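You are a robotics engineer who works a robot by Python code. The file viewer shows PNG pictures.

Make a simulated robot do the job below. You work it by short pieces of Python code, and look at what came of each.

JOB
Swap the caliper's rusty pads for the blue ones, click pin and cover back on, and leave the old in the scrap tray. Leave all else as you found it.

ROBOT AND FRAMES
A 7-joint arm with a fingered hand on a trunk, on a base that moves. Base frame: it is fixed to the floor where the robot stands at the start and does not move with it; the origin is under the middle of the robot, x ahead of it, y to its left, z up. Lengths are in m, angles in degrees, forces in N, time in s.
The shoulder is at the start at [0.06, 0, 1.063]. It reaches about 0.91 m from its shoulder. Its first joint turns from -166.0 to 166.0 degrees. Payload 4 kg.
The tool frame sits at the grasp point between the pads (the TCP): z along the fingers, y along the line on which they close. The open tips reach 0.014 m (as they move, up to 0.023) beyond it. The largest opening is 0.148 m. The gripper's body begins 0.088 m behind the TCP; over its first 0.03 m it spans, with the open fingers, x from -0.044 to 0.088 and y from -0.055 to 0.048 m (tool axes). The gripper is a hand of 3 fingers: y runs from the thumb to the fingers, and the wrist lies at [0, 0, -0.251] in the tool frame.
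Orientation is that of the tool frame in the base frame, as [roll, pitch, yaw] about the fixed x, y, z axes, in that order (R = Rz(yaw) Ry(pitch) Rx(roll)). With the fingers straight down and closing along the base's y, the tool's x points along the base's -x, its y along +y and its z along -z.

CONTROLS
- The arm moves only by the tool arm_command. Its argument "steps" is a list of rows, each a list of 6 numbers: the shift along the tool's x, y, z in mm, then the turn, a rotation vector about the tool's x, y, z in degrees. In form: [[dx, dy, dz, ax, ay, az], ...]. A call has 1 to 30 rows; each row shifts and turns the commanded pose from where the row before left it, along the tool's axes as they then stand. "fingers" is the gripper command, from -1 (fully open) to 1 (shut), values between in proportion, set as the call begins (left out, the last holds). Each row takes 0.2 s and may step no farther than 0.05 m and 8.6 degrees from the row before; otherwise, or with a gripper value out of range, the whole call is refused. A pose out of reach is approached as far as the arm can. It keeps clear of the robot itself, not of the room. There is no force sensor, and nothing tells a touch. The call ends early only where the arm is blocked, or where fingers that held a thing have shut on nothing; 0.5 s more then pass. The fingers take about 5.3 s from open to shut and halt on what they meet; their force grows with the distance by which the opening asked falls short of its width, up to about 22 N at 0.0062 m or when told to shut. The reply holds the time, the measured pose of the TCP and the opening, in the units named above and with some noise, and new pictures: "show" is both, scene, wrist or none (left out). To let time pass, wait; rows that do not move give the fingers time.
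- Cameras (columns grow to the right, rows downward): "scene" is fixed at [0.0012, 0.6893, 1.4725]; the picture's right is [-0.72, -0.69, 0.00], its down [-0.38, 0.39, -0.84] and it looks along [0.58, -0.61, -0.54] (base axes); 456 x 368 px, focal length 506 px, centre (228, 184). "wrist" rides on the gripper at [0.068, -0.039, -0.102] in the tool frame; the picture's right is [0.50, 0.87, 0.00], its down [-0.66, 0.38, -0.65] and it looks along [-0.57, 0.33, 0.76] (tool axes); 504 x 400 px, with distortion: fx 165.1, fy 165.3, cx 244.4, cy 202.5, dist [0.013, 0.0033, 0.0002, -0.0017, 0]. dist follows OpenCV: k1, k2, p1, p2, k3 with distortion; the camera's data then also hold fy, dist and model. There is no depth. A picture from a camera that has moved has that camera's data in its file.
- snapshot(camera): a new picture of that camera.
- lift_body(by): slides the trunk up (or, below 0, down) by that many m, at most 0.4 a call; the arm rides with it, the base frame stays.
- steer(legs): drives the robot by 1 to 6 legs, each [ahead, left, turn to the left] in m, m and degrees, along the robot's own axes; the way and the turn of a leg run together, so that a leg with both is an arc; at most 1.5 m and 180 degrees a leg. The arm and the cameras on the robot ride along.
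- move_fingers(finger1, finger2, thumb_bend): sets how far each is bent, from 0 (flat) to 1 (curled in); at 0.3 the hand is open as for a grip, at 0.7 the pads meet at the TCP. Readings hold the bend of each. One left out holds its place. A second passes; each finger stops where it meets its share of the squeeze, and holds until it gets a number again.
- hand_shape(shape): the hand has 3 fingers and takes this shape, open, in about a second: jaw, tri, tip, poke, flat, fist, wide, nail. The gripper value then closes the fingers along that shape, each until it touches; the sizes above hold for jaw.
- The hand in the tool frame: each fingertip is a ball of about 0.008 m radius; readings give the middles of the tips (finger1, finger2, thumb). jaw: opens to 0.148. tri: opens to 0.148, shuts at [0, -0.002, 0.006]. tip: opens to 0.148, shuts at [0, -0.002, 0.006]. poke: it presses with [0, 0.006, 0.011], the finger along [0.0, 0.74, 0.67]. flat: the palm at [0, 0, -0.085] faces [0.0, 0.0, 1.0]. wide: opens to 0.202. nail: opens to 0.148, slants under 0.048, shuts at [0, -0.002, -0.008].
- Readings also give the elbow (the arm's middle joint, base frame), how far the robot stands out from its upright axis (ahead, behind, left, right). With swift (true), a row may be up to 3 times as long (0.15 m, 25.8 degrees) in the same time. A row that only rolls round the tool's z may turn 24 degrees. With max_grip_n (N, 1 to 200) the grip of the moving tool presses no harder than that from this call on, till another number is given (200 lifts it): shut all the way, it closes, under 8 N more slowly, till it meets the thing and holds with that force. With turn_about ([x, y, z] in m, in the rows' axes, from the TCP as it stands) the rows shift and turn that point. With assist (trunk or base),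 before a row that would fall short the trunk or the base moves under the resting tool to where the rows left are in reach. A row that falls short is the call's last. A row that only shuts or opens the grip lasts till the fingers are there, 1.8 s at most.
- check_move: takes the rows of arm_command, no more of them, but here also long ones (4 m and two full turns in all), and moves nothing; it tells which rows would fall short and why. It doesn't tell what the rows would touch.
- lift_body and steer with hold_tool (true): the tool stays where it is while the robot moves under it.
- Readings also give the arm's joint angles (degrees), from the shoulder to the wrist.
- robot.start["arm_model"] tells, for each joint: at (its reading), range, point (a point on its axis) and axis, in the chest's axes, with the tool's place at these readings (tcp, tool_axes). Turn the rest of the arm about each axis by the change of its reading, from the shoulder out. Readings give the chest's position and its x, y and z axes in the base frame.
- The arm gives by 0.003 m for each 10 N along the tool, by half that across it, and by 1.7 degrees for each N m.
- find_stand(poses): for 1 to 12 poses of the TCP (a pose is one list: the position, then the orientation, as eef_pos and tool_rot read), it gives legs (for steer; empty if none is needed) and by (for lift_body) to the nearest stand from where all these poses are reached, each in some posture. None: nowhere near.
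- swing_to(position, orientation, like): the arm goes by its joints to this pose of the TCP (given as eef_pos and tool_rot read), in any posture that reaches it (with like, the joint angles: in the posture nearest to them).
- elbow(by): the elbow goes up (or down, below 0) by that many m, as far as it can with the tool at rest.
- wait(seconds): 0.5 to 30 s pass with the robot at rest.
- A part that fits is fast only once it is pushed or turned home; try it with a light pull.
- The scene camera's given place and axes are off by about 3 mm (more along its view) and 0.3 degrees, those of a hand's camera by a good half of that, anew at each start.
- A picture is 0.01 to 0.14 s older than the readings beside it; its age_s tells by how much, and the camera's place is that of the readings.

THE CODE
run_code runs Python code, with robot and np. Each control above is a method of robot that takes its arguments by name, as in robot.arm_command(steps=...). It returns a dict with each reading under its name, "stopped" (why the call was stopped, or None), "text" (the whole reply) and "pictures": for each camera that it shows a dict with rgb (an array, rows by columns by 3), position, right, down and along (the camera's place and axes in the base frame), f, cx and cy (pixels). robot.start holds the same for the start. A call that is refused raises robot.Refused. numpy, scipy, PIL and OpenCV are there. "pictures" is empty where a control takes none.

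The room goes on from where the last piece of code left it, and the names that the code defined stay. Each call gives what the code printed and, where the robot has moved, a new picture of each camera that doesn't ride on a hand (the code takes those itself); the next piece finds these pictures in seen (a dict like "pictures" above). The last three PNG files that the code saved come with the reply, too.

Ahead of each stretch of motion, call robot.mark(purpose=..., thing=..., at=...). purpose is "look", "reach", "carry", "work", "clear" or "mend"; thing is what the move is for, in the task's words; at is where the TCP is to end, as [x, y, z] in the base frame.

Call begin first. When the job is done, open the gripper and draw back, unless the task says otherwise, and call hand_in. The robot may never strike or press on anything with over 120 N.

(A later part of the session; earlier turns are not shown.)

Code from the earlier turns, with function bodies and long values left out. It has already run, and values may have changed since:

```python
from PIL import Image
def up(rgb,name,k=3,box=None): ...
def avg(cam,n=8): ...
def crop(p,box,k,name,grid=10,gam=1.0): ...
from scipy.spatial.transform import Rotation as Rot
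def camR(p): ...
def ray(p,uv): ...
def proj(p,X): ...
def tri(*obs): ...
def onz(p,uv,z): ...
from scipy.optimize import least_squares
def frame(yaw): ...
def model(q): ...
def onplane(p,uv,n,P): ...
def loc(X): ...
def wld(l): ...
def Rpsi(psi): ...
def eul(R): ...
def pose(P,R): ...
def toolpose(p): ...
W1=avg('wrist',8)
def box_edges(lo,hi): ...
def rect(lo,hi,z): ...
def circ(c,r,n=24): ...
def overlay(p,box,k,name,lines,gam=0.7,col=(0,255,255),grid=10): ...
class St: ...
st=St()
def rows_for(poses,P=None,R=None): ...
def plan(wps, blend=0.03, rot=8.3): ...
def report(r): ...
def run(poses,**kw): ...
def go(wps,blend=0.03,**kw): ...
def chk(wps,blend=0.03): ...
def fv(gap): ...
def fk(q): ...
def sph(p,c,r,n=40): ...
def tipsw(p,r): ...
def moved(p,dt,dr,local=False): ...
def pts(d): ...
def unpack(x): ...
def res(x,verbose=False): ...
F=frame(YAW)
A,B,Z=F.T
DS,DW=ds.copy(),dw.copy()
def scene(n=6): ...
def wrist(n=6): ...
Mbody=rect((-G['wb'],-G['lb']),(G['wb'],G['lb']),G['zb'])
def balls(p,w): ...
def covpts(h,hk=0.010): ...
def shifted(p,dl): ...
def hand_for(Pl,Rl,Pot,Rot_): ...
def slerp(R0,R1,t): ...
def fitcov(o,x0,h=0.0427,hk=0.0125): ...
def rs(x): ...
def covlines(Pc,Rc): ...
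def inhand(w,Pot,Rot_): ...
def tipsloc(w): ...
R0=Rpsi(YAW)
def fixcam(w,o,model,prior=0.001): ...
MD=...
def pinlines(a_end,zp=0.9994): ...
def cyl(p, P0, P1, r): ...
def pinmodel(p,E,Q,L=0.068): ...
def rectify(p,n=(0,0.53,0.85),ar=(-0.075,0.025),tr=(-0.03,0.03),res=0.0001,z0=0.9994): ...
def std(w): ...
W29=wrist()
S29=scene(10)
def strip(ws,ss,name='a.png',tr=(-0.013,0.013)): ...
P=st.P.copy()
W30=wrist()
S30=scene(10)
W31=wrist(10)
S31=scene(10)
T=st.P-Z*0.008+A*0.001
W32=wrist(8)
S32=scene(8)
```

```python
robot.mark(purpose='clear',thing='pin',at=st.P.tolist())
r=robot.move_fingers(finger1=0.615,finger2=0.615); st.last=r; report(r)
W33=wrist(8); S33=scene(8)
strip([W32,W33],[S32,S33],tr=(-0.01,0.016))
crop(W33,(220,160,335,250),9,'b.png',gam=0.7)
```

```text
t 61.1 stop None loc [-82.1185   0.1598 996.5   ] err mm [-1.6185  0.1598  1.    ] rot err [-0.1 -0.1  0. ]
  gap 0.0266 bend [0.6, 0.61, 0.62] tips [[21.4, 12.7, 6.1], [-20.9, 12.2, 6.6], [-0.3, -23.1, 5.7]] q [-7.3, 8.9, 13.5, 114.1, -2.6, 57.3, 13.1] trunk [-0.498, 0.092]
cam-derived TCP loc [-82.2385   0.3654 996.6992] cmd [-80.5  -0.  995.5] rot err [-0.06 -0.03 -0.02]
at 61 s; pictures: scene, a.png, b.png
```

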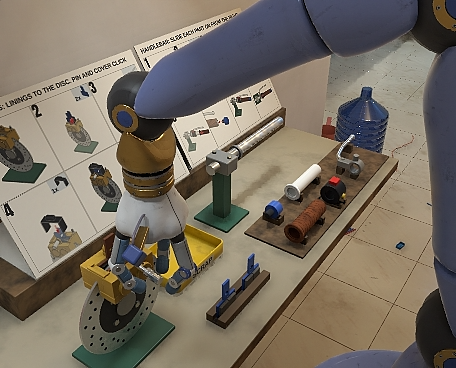

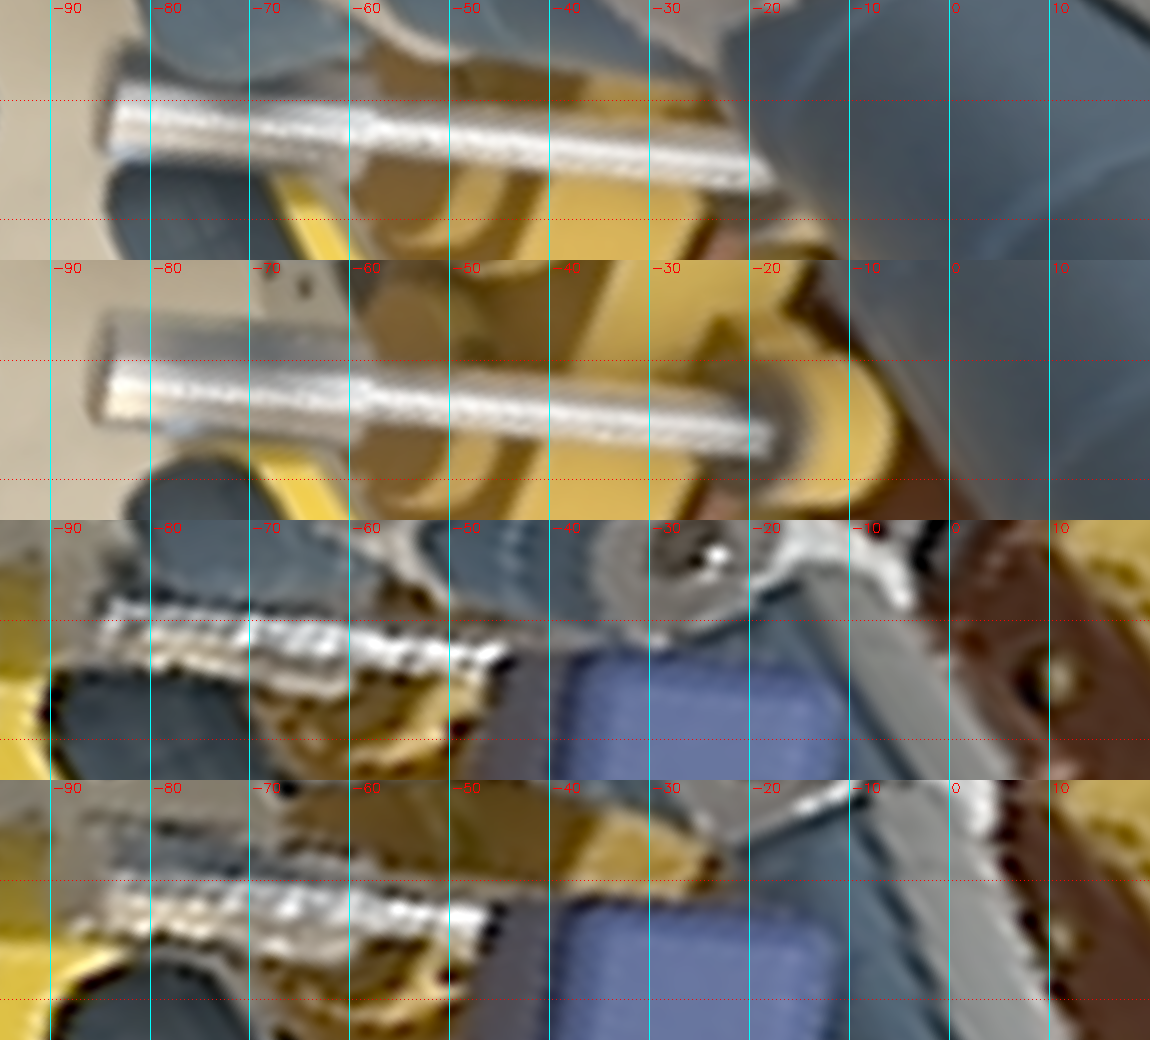

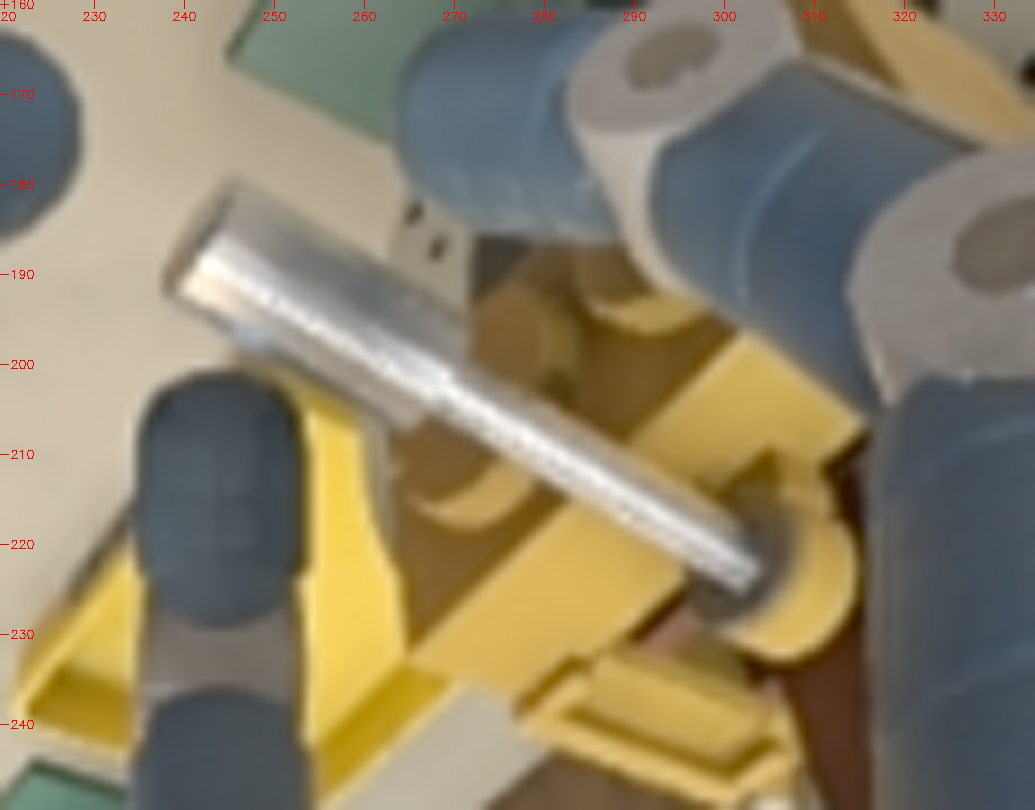

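```python
PinRest=(st.P.copy(),W33)
T=wld((-0.0105,0,1.0255))
robot.mark(purpose='reach',thing='front rusty pad',at=T.tolist())
r=go([(wld((-0.08,0,1.031)),R0,0.012),(wld((-0.02,0,1.031)),R0,0.018),(T,R0,0.006)],0.015)
W34=wrist(10); S34=scene(8)
overlay(W34,(190,100,310,235),8,'a.png',[wld(m) for m in Mbody],gam=0.7)
crop(W34,(215,150,280,215),16,'b.png',gam=0.6,grid=5)
crop(S34,(75,205,175,300),11,'c.png',gam=0.6)
```

```text
t 63.2 stop None loc [ -12.6864   -0.8339 1023.7   ] err mm [-2.1864 -0.8339 -1.8   ] rot err [-0.1 -0.   0. ]
  gap 0.0267 bend [0.6, 0.61, 0.62] tips [[21.6, 12.8, 7.0], [-20.9, 12.2, 6.6], [-0.3, -23.1, 5.7]] q [-7.6, 18.0, 12.7, 96.3, -4.4, 66.2, 12.6] trunk [-0.498, 0.092]
cam-derived TCP loc [ -11.7417   -0.5838 1025.4838] cmd [ -10.5    0.  1025.5] rot err [-0.12  0.08  0.01]
at 63 s; pictures: scene, a.png, b.png, c.png
```

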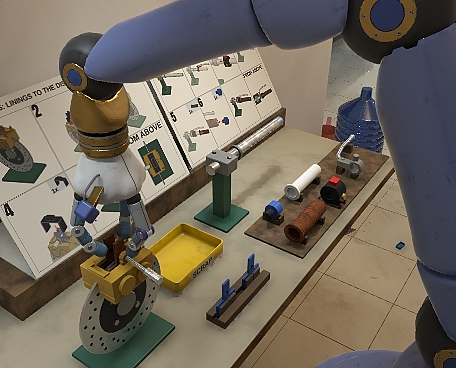

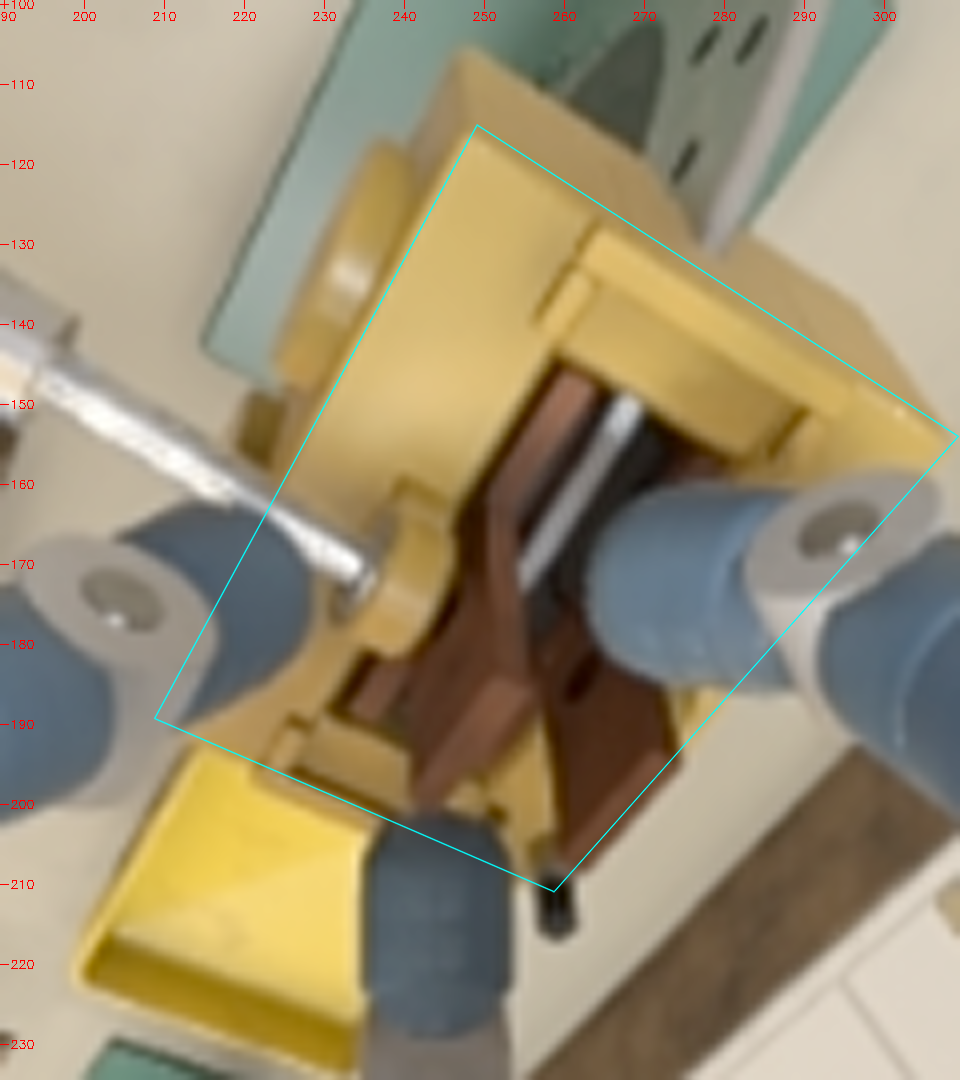

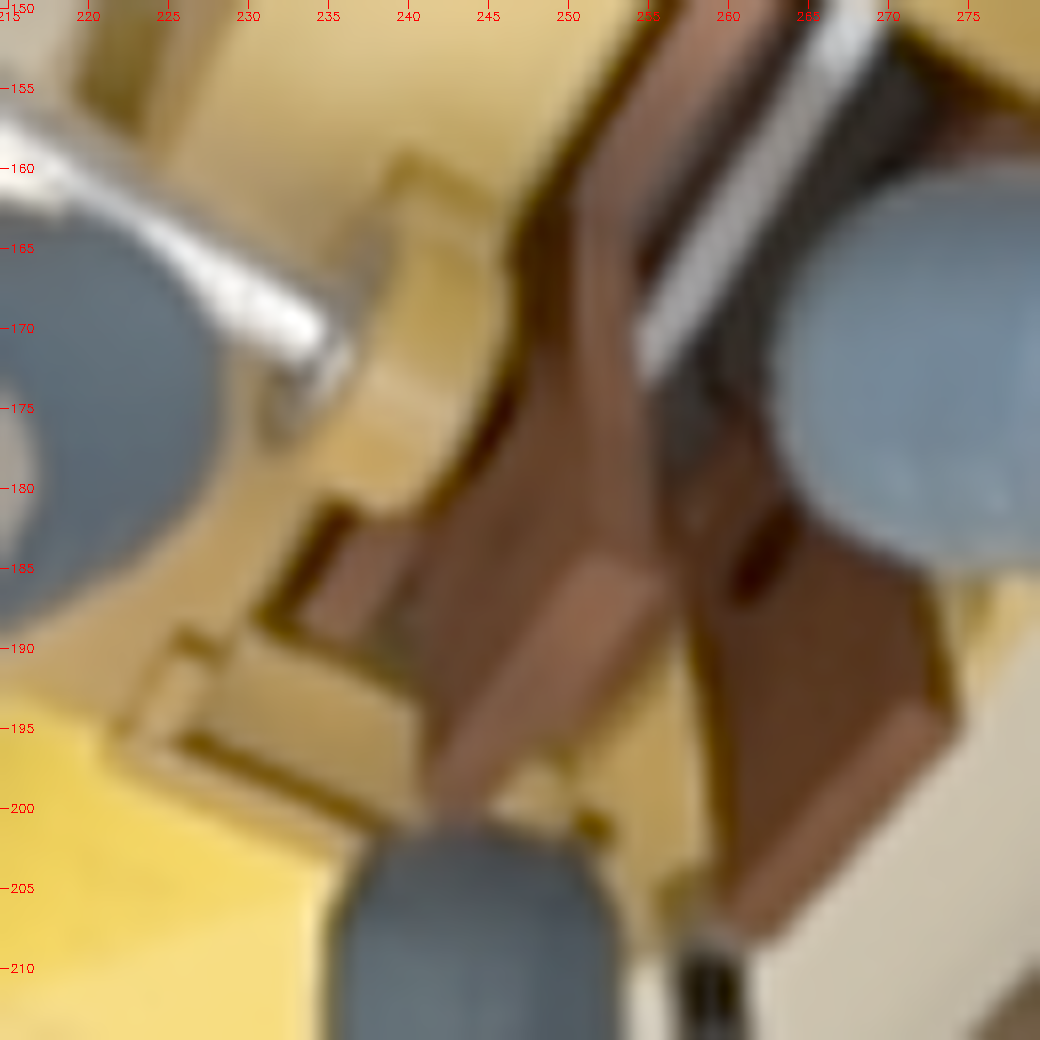

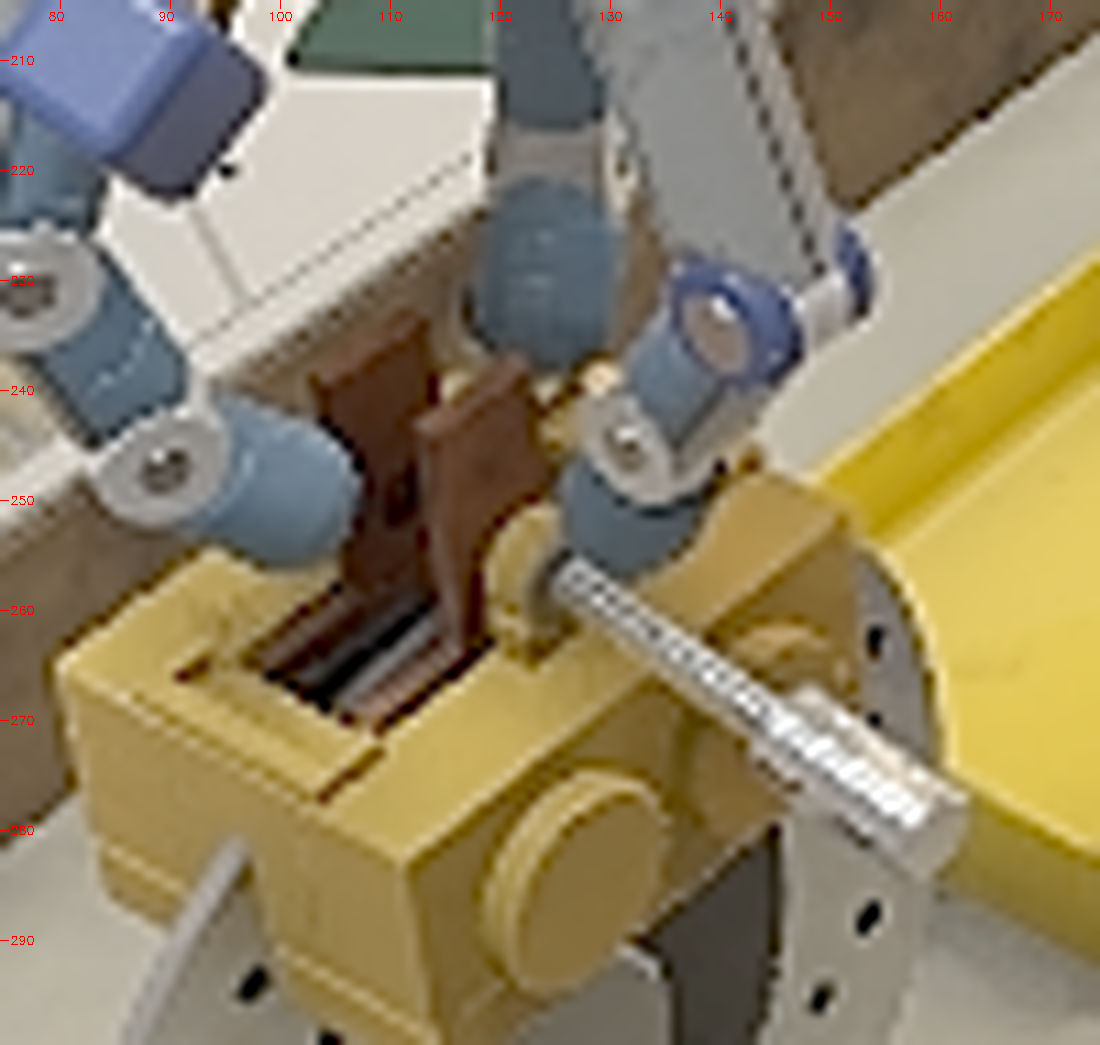

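```python
W34c=fixcam(W34,dict(bFL=(248.6,114.6),dFL=(248,105),gFR=(215,143.3),bBL=(307.7,153.7)),MD,0.0012)
for n,u,z in [('win FL',(259.3,144),.9893),('win FR',(230.5,187.5),.9893),('win BL',(284.5,156.5),.9893),('tab FL',(251.5,184),1.0255),('tab BL',(256.5,186),1.0255),('tab FR',(241,199.3),1.0255)]: print(n,(loc(onz(W34c,u,z))*1000).round(1))
r=run([(st.P+B*0.0005,R0)],max_grip_n=10)
r=robot.move_fingers(finger1=0.695,finger2=0.695,thumb_bend=0.715); st.last=r; report(r)
W35=wrist(8); S35=scene(8)
crop(W35,(200,135,300,235),10,'a.png',gam=0.6)
crop(S35,(75,205,175,300),11,'c.png',gam=0.6)
```

```text
shift [0.03 0.87 1.6 ] TCP [ -11.7    0.3 1027.1] res [-0.1  1.  -0.3 -1.   0.3 -1.3  0.3  0.3]
win FL [-11.7  26.2 989.3]
win FR [-12.2 -27.3 989.3]
win BL [ 14.4  28.1 989.3]
tab FL [  -9.8    8.3 1025.5]
tab BL [  -5.5    8.7 1025.5]
tab FR [  -9.2   -8.9 1025.5]
t 63.6 stop None loc [ -10.2063    1.5217 1025.    ] err mm [ 0.2937  1.0217 -0.5   ] rot err [-0.1 -0.1  0. ]
  gap 0.0267 bend [0.6, 0.61, 0.62] tips [[21.6, 12.8, 7.0], [-20.9, 12.2, 6.6], [-0.3, -23.1, 5.7]] q [-7.7, 18.0, 12.7, 96.1, -4.4, 66.3, 12.7] trunk [-0.498, 0.092]
t 64.9 stop None loc [ -10.335     1.3389 1025.    ] err mm [ 0.165   0.8389 -0.5   ] rot err [-0.1 -0.1  0. ]
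  gap 0.006 bend [0.65, 0.66, 0.7] tips [[13.0, 8.0, 7.2], [-12.2, 8.0, 6.9], [0.6, -7.7, 6.3]] q [-7.7, 18.0, 12.7, 96.1, -4.4, 66.3, 12.6] trunk [-0.498, 0.092]
cam-derived TCP loc [ -11.6396    0.7247 1024.7563] cmd [ -10.5    0.5 1025.5] rot err [-0.03 -0.03  0.04]
at 65 s; pictures: scene, a.png, c.png
```

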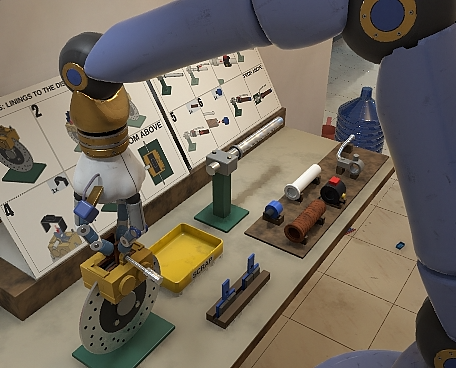

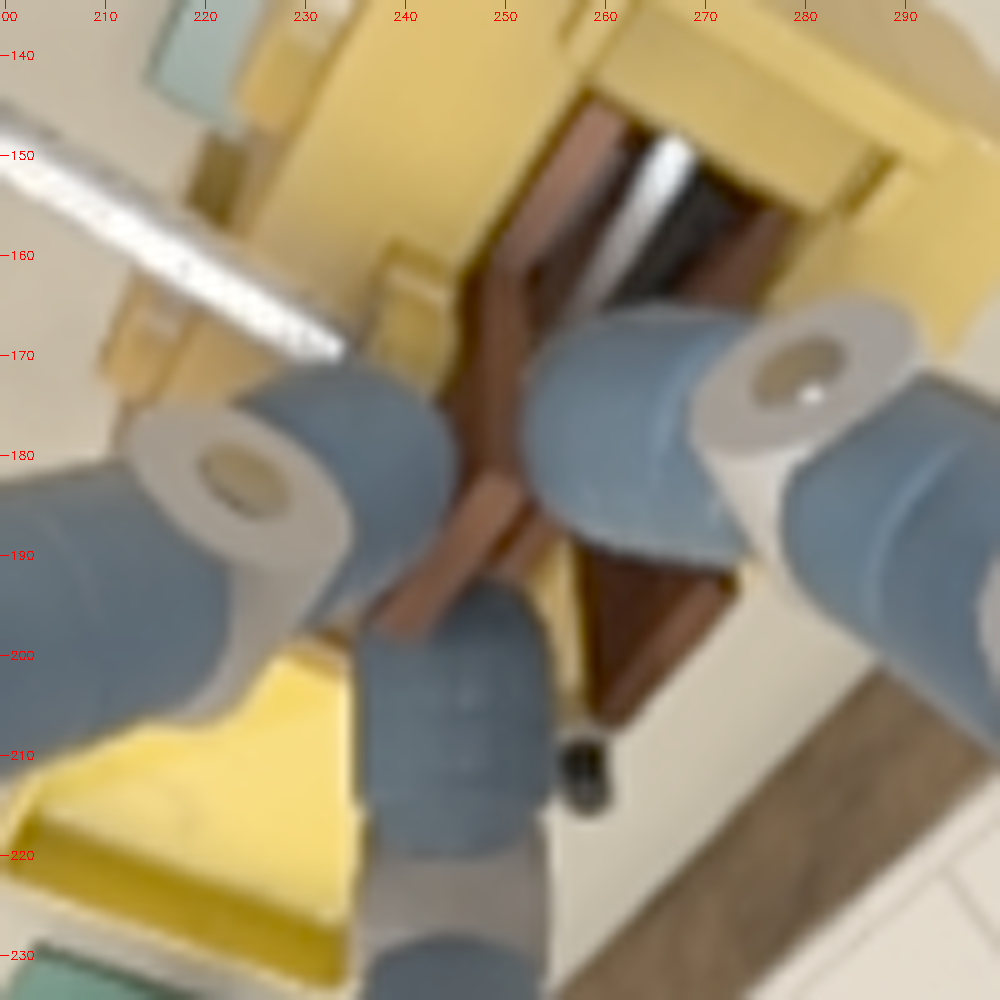

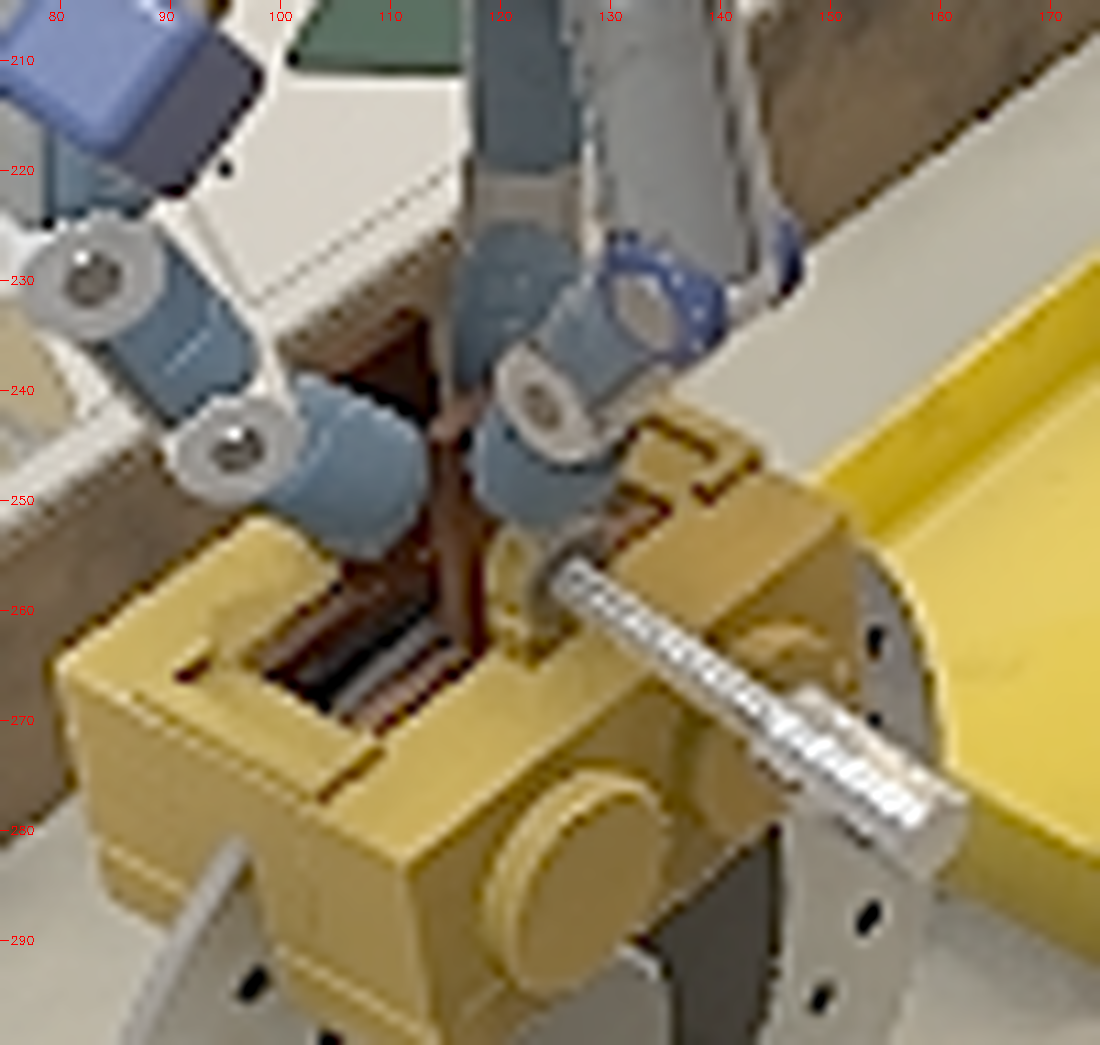

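```python
FrontGrip=st.P.copy()
T=st.P+Z*0.058+A*0.001
robot.mark(purpose='carry',thing='front rusty pad',at=T.tolist())
r=go([(st.P+Z*0.012+A*0.001,R0,0.004)])
W36=wrist(4); S36=scene(4)
d_=np.abs(W36['rgb'][184:197,238:252].astype(float)-W35['rgb'][184:197,238:252]).mean(); print('tab diff',d_)
Image.fromarray(np.hstack([crop(w,(215,125,285,215),8,'a.png',gam=0.6) for w in (W35,W36)])).save('a.png')
crop(S36,(75,195,175,300),10,'c.png',gam=0.6)
```

```text
t 66.3 stop None loc [ -10.4306    0.0386 1037.2   ] err mm [-0.9306 -0.4614 -0.3   ] rot err [-0.1 -0.1  0. ]
  gap 0.0046 bend [0.66, 0.66, 0.71] tips [[12.3, 9.4, 5.6], [-12.2, 8.0, 6.9], [0.4, -7.6, 5.4]] q [-7.6, 17.6, 12.8, 94.5, -4.3, 68.3, 12.4] trunk [-0.498, 0.092]
cam-derived TCP loc [ -11.0293   -0.3329 1036.1548] cmd [  -9.5    0.5 1037.5] rot err [-0.04 -0.15  0.09]
tab diff 12.813186813186814
at 66 s; pictures: scene, a.png, c.png
```

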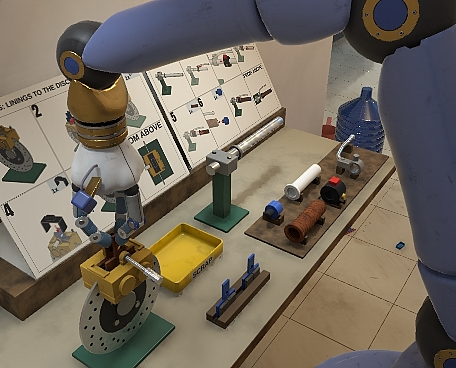

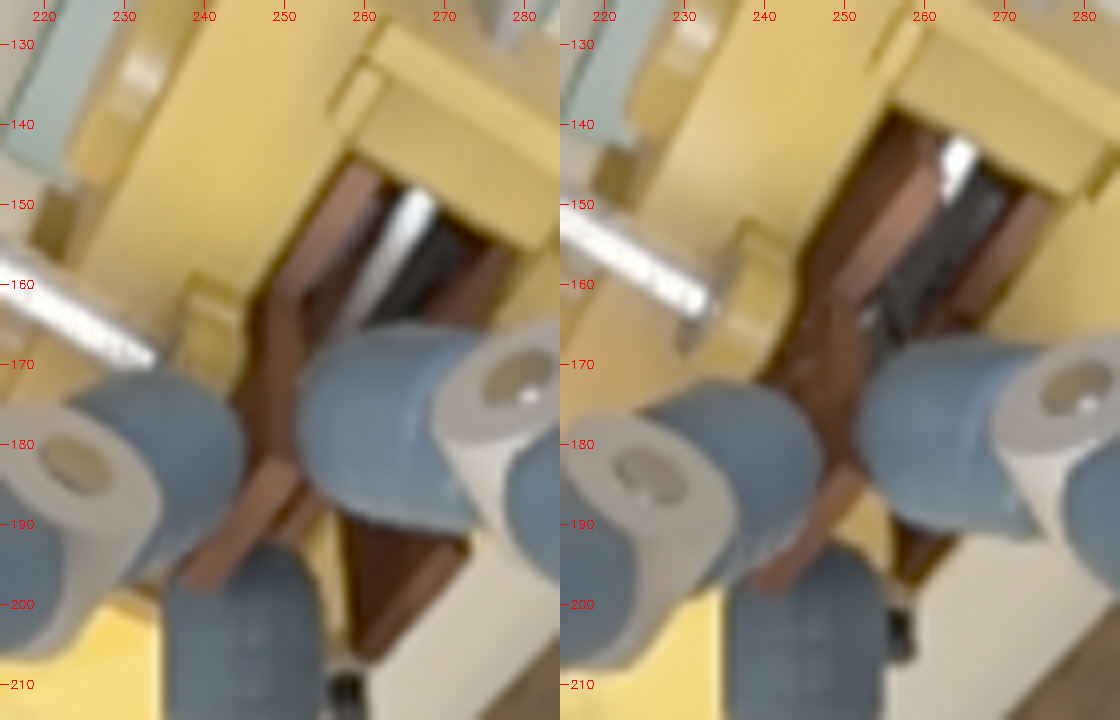

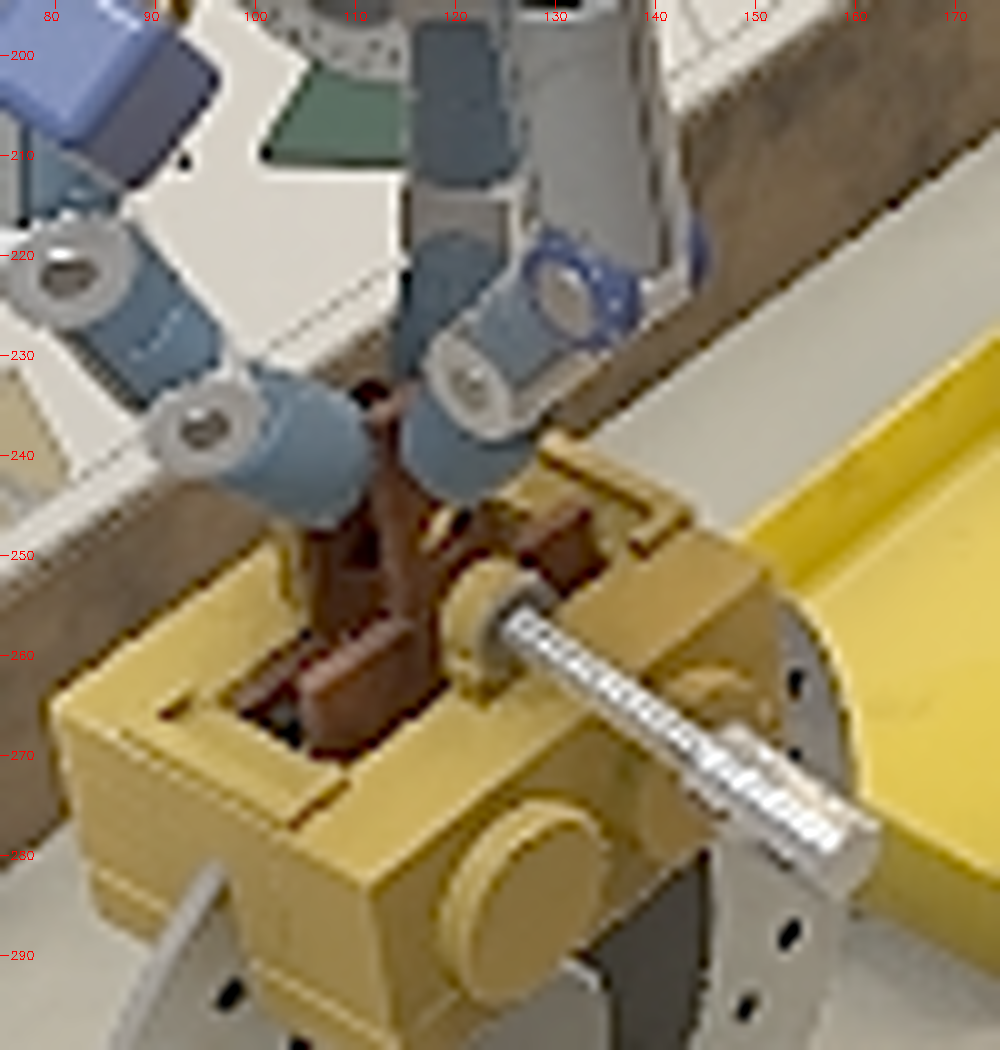

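```python
W1c=moved(W1,DW[:3],DW[3:],True)
print(loc(tri((S36,(182,222.7)),(W1c,(187.8,184)))[0]),loc(tri((S36,(176,282.5)),(W1c,(238,171.3)))[0]),loc(tri((S36,(222.5,240)),(W1c,(192,156.5)))[0]))
def tilt(R,axis,deg): return Rot.from_rotvec(np.array(axis)*np.radians(deg)).as_matrix()@R
Rtr=tilt(R0,B,-40); print(Rtr[:,2]@F)
def traypose(b,h): return wld((0.094,b,0.803+h))-Rtr[:,2]*0.066
wp=[(FrontGrip+Z*0.066+A*0.001,R0,0.009,0.008),(wld((0.0,-0.10,1.085)),R0,0.025,0.04),(traypose(-0.240,0.06),Rtr,0.028),(traypose(-0.240,0.012),Rtr,0.012)]
chk(wp); print(loc(traypose(-0.24,0)))
```

```text
[ 0.1122 -0.2736  0.8319] [ 0.0093 -0.1321  0.8291] [ 0.0104 -0.2773  0.8298]
[ 0.6428 -0.     -0.766 ]
every row is in reach
fingertips at the last pose, as now bent (base frame): [[0.594, 0.176, 0.866], [0.598, 0.153, 0.864], [0.582, 0.162, 0.857]]
[ 0.0516 -0.24    0.8536]
at 66 s; pictures: scene
```

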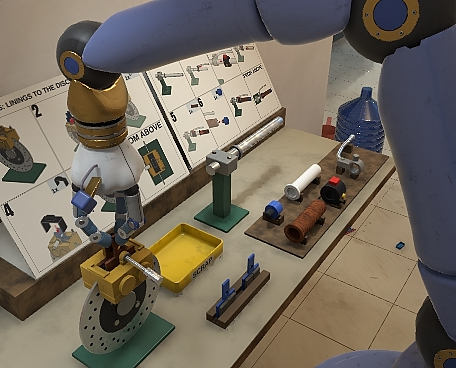

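```python
wp=[(FrontGrip+Z*0.068+A*0.001,R0,0.009,0.008),(wld((0.0,-0.10,1.085)),R0,0.025,0.04),(traypose(-0.237,0.06),Rtr,0.028),(traypose(-0.237,0.005),Rtr,0.012)]
robot.mark(purpose='carry',thing='front rusty pad',at=wp[-1][0].tolist())
ps=plan(wp); 
r=run(ps[:6]); W37=wrist(8); S37=scene(8)
crop(W37,(205,90,295,215),9,'a.png',gam=0.6)
crop(S37,(65,165,175,300),8,'c.png',gam=0.6)
```

```text
t 68.0 stop None loc [ -12.3599   -0.681  1086.7   ] err mm [-2.8669 -1.107  -0.2464] rot err [-0.1 -0.1  0. ]
  gap 0.0008 bend [0.67, 0.66, 0.72] tips [[11.2, 6.4, 7.1], [-13.2, 4.3, 7.9], [-0.1, -4.1, 4.3]] q [-7.6, 15.8, 12.8, 88.1, -3.7, 76.4, 11.9] trunk [-0.498, 0.092]
cam-derived TCP loc [ -11.1467    0.292  1087.2138] cmd [  -9.493     0.4261 1086.9464] rot err [-0.07 -0.05  0.05]
at 68 s; pictures: scene, a.png, c.png
```

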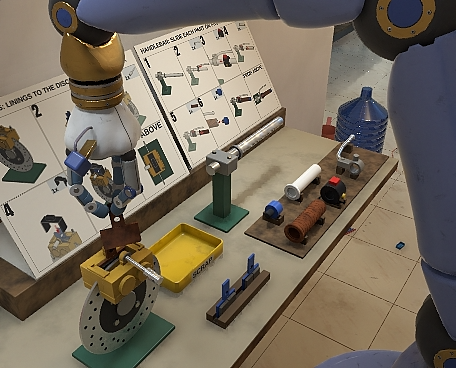

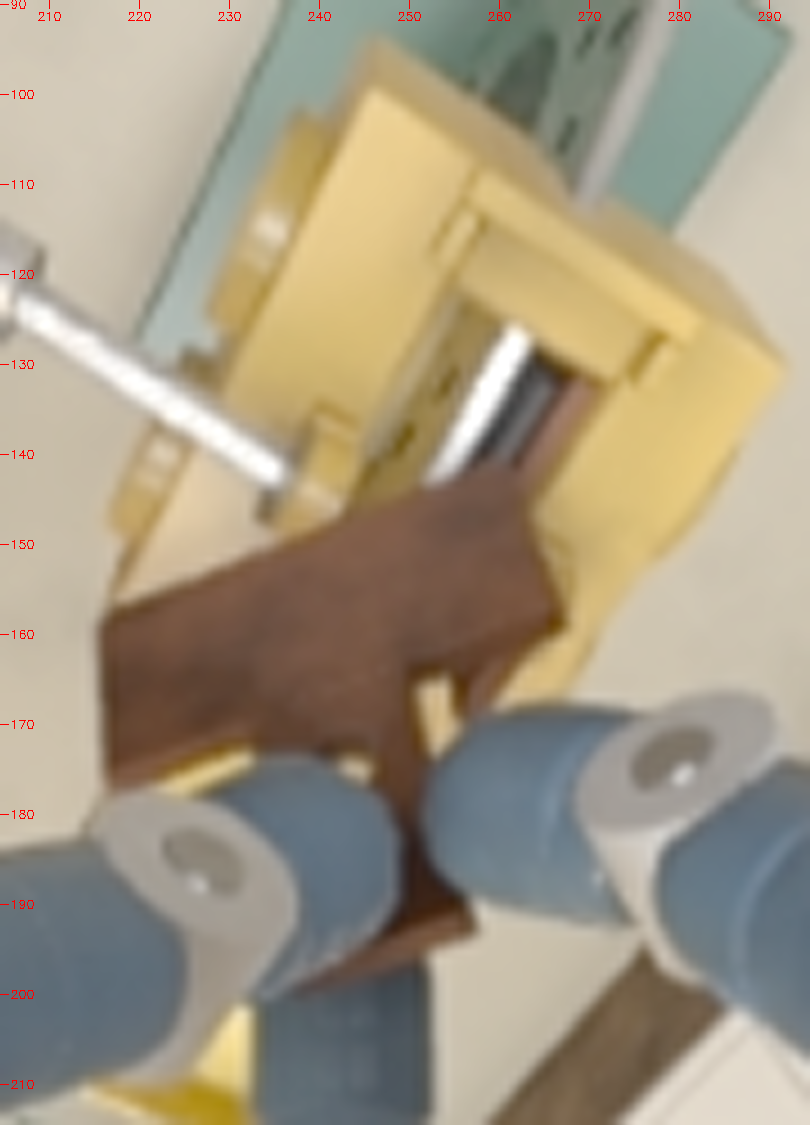

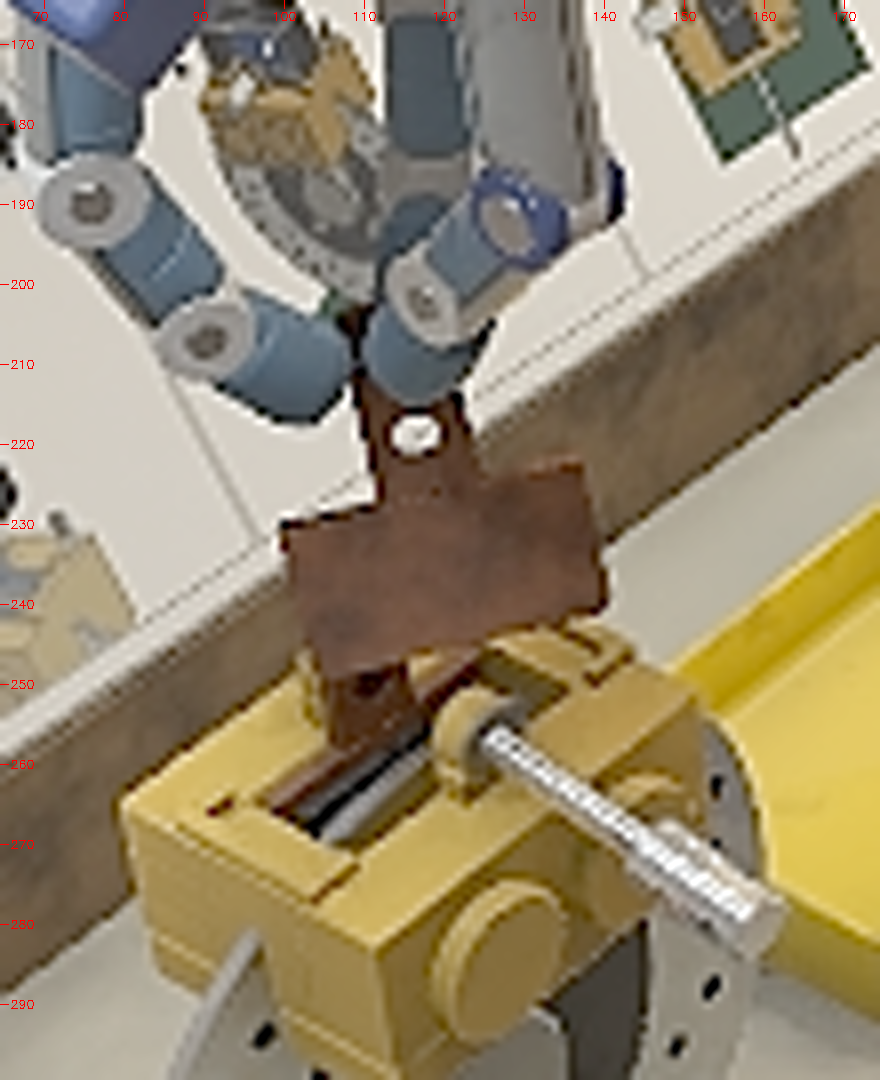

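```python
PD=dict(w=0.026,h=0.030,H=0.066,tw=0.0087,hh=0.040,t=0.004,tl=0.005)
def padpts(d=None):
    d=d or PD; w,h,H,tw,t=d['w'],d['h'],d['H'],d['tw'],d['t']
    # origin: top middle of the tab's outer face; +x toward the lining; y left; z up
    o=dict(BL=(0,w,-H),BR=(0,-w,-H),TL=(0,w,h-H),TR=(0,-w,h-H),rL=(0,tw,h-H),rR=(0,-tw,h-H),tL=(0,tw,0),tR=(0,-tw,0),hole=(0,0,d['hh']-H))
    for k in list(o): o[k+'i']=(t,)+o[k][1:]
    return o
def fitpad(o,x0,freed=(),verbose=True):
    def rs(x):
        R=Rot.from_rotvec(x[3:6]).as_matrix(); d=dict(PD); d.update(zip(freed,x[6:])); m=padpts(d)
        return np.concatenate([(proj(p,[wld(x[:3]+R@np.array(m[k])) for k in oo])-np.array(list(oo.values()))).ravel() for p,oo in o])
    s=least_squares(rs,list(x0)+[PD[k] for k in freed],x_scale='jac')
    sd=np.sqrt(np.diag(np.linalg.inv(s.jac.T@s.jac)))*0.35
    print('pos',(s.x[:3]*1000).round(1),'rot',np.degrees(s.x[3:6]).round(1),dict(zip(freed,(s.x[6:]*1000).round(1))),'sd',(sd[:3]*1000).round(1),np.degrees(sd[3:6]).round(1)); print('  res',s.fun.round(1))
    return s.x[:3],Rot.from_rotvec(s.x[3:6]).as_matrix()
W37c=fixcam(W37,dict(bFL=(246,98.7),bBL=(292,130.7),dFL=(246,93.2),gBL=(292.7,93.3)),MD,0.0012)
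Pp,Rp=fitpad([(W37c,dict(BL=(261.7,140.7),BR=(215.3,158.3),TL=(267,158),TR=(216.5,176),tL=(256.7,190.7),tLi=(258,193.7))),(S37,dict(BL=(104.5,248.5),BR=(140.3,240),TL=(100,231.3),TR=(137.3,223.7),hole=(116.4,218.7),rL=(112.3,229),rR=(124.3,226.3)))],[-0.01,0,1.087,0,0,-0.5],('w','h','H','hh'))
for k in ('BL','BR'): print(k,Pp+Rp@np.array(padpts()[k]))
```

```text
shift [ 0.89 -0.21  0.1 ] TCP [ -10.3    0.1 1087.3] res [ 0.2  0.5  0.1 -0.1 -0.2 -0.6 -0.2  0.2]
pos [  -3.5   -6.3 1079.2] rot [  2.1  17.4 -40.5] {'w': np.float64(25.6), 'h': np.float64(25.5), 'H': np.float64(58.6), 'hh': np.float64(38.4)} sd [0.7 0.8 1.3] [0.7 1.5 0.5]
  res [-0.6  0.3  0.1 -0.  -0.  -0.3  0.5 -0.5  0.2  0.2 -0.  -0.2 -0.9 -0.1  0.5  0.3 -0.4  0.1  0.  -0.3  0.3 -0.1 -0.1 -0.3  0.7 -0.3]
BL [-0.0041  0.0224  1.0144]
BR [-0.0376 -0.0172  1.018 ]
at 68 s; pictures: none, as the robot has not moved
```

```python
PD.update(w=0.026,h=0.027,H=0.062,hh=0.040)
def tray_target(Pp,Rp,w,bottom,lean,dyaw=0):
    Rpt=w['R'].T@F@Rp; Ppt=w['R'].T@(wld(Pp)-w['P'])
    yaw=np.degrees(np.arctan2(Rp[1,0],Rp[0,0]))+dyaw
    Rl=frame(yaw)@Rot.from_euler('y',lean,degrees=True).as_matrix()
    return hand_for(np.array(bottom)+Rl@np.array([0,0,0.0586]),Rl,Ppt,Rpt)
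Pg,Rg=tray_target(Pp,Rp,W37c,(0.038,-0.220,0.8085),42); print(loc(Pg),Rg[:,2]@F)
wp=[(st.P+Z*0.02,R0,0.009,0.012),(wld((0.02,-0.12,1.09)),R0,0.022,0.04),(Pg+Z*0.05,Rg,0.025),(Pg,Rg,0.012)]
chk(wp)
robot.mark(purpose='carry',thing='front rusty pad',at=Pg.tolist())
r=go(wp); W38=wrist(6); S38=scene(6)
crop(W38,(165,90,325,235),6,'a.png',gam=0.7)
crop(S38,(110,150,260,310),6,'c.png',gam=0.7)
```

```text
[ 0.0637 -0.2428  0.8633] [-0.2733  0.3331 -0.9024]
every row is in reach
fingertips at the last pose, as now bent (base frame): [[0.601, 0.175, 0.858], [0.6, 0.153, 0.85], [0.592, 0.162, 0.861]]
t 72.5 stop None loc [  61.4102 -241.8235  862.1   ] err mm [-2.2785  0.9266 -1.2209] rot err [ 0.02 -0.22 -0.  ]
  gap 0.0 bend [0.68, 0.68, 0.71] tips [[8.7, 6.3, 5.3], [-9.7, 4.8, 6.3], [-0.4, -5.8, 4.7]] q [17.4, 66.0, 7.3, 44.4, 5.4, 92.3, -21.1] trunk [-0.498, 0.092]
cam-derived TCP loc [  62.2232 -242.1519  864.6109] cmd [  63.6888 -242.7501  863.3209] rot err [ 0.19 -0.1   0.01]
at 72 s; pictures: scene, a.png, c.png
```

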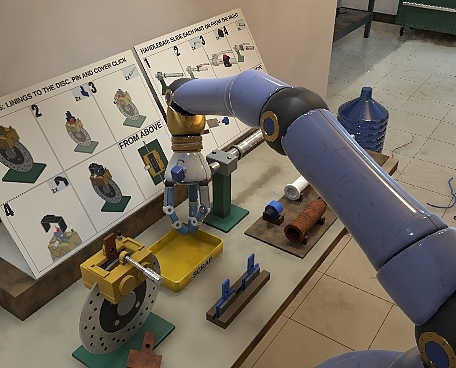

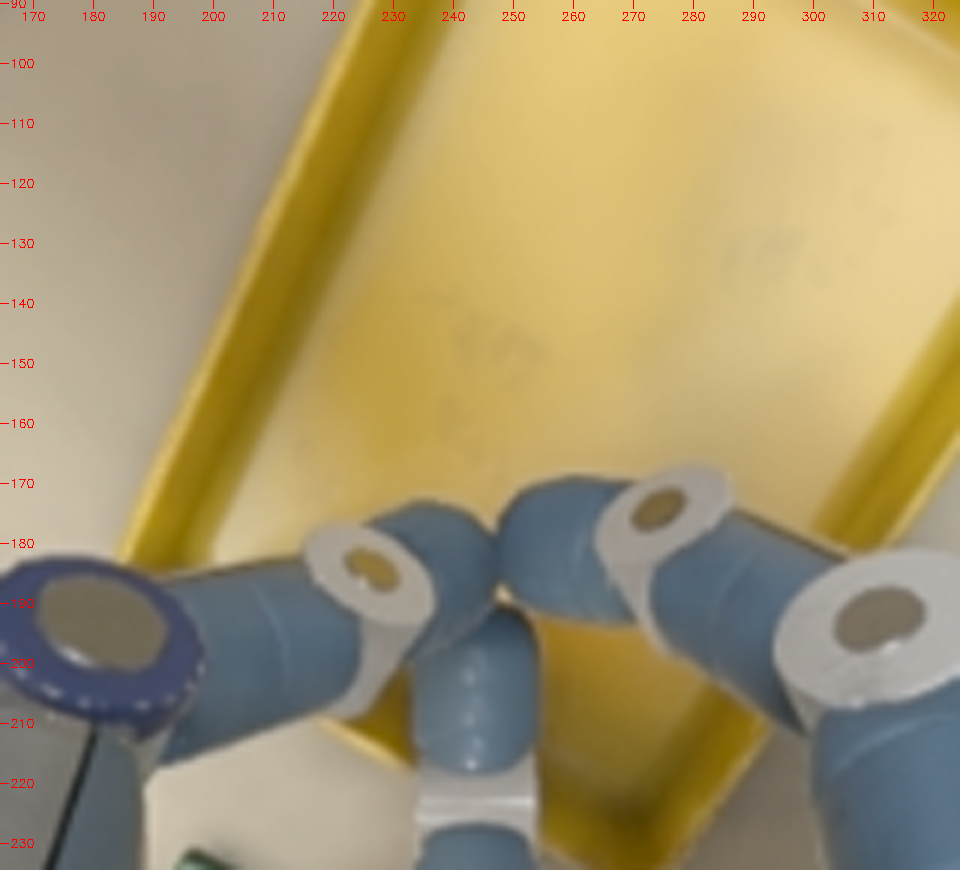

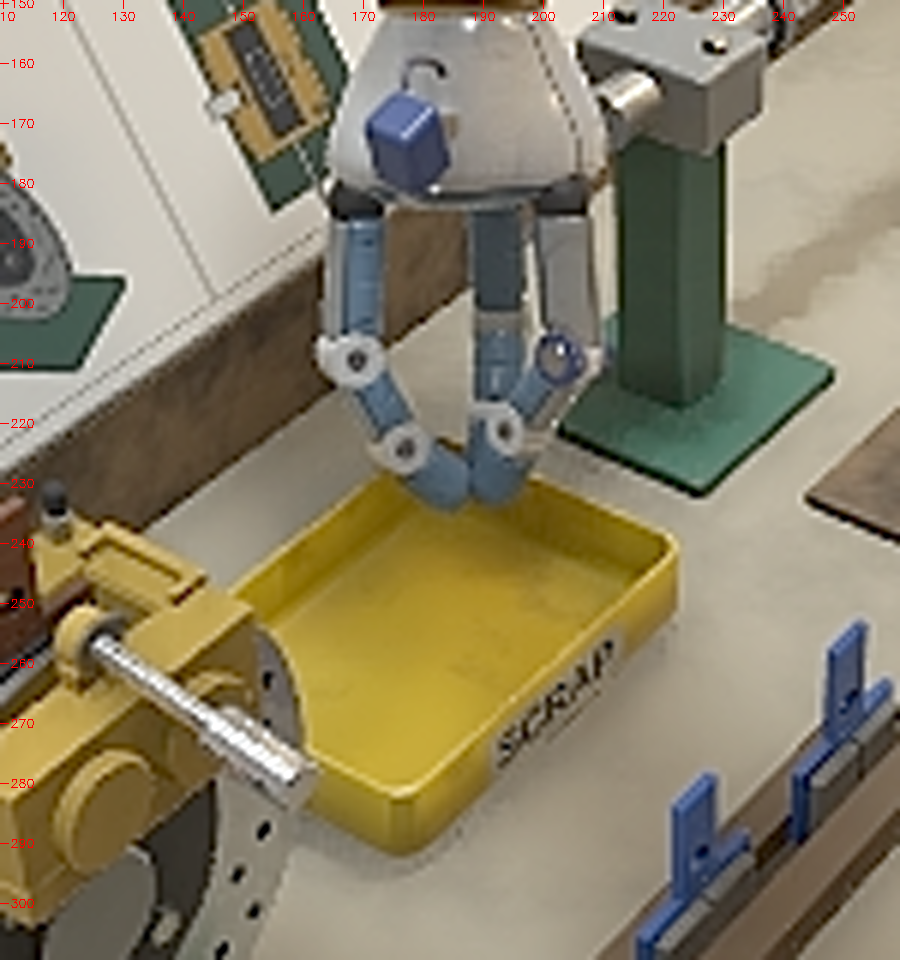

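```python
crop(S38,(110,315,180,368),14,'b.png',gam=0.8)
T=wld((0.0175,0,1.048))
robot.mark(purpose='reach',thing='back rusty pad',at=T.tolist())
r=robot.move_fingers(finger1=0.695,finger2=0.695,thumb_bend=0.61); st.last=r; report(r)
wp=[(wld((0.045,-0.21,0.97)),slerp(st.R,R0,0.8),0.03),(wld((0.02,-0.12,1.07)),R0,0.035),(wld((0.0175,-0.01,1.06)),R0,0.03,0.01),(T,R0,0.012)]
r=go(wp,0.05,max_grip_n=8); W39=wrist(8); S39=scene(8)
overlay(W39,(180,85,300,215),8,'a.png',[wld(m) for m in Mbody+rect((0.008,-0.0087),(0.012,0.0087),1.0255)],gam=0.7)
crop(S39,(65,185,175,300),9,'c.png',gam=0.7)
```

```text
t 73.7 stop None loc [  61.4102 -241.8235  862.5   ] err mm [-2.2785  0.9266 -0.8209] rot err [ 0.02 -0.31  0.06]
  gap 0.0123 bend [0.69, 0.69, 0.62] tips [[8.1, 5.5, 6.2], [-8.5, 5.8, 6.3], [-0.7, -20.7, 5.6]] q [17.4, 66.0, 7.3, 44.5, 5.4, 92.2, -21.1] trunk [-0.498, 0.092]
t 76.9 stop None loc [  16.3696    0.0309 1045.8   ] err mm [-1.1304  0.0309 -2.2   ] rot err [-0.1 -0.   0.1]
  gap 0.016 bend [0.69, 0.69, 0.61] tips [[8.1, 5.5, 6.2], [-8.5, 5.8, 6.3], [-0.7, -25.5, 6.3]] q [-9.8, 21.7, 10.1, 86.9, -3.9, 71.7, 11.3] trunk [-0.498, 0.092]
cam-derived TCP loc [  16.2289   -0.3091 1045.886 ] cmd [  17.5    0.  1048. ] rot err [-0.    0.03  0.05]
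at 77 s; pictures: scene, b.png, a.png, c.png
```

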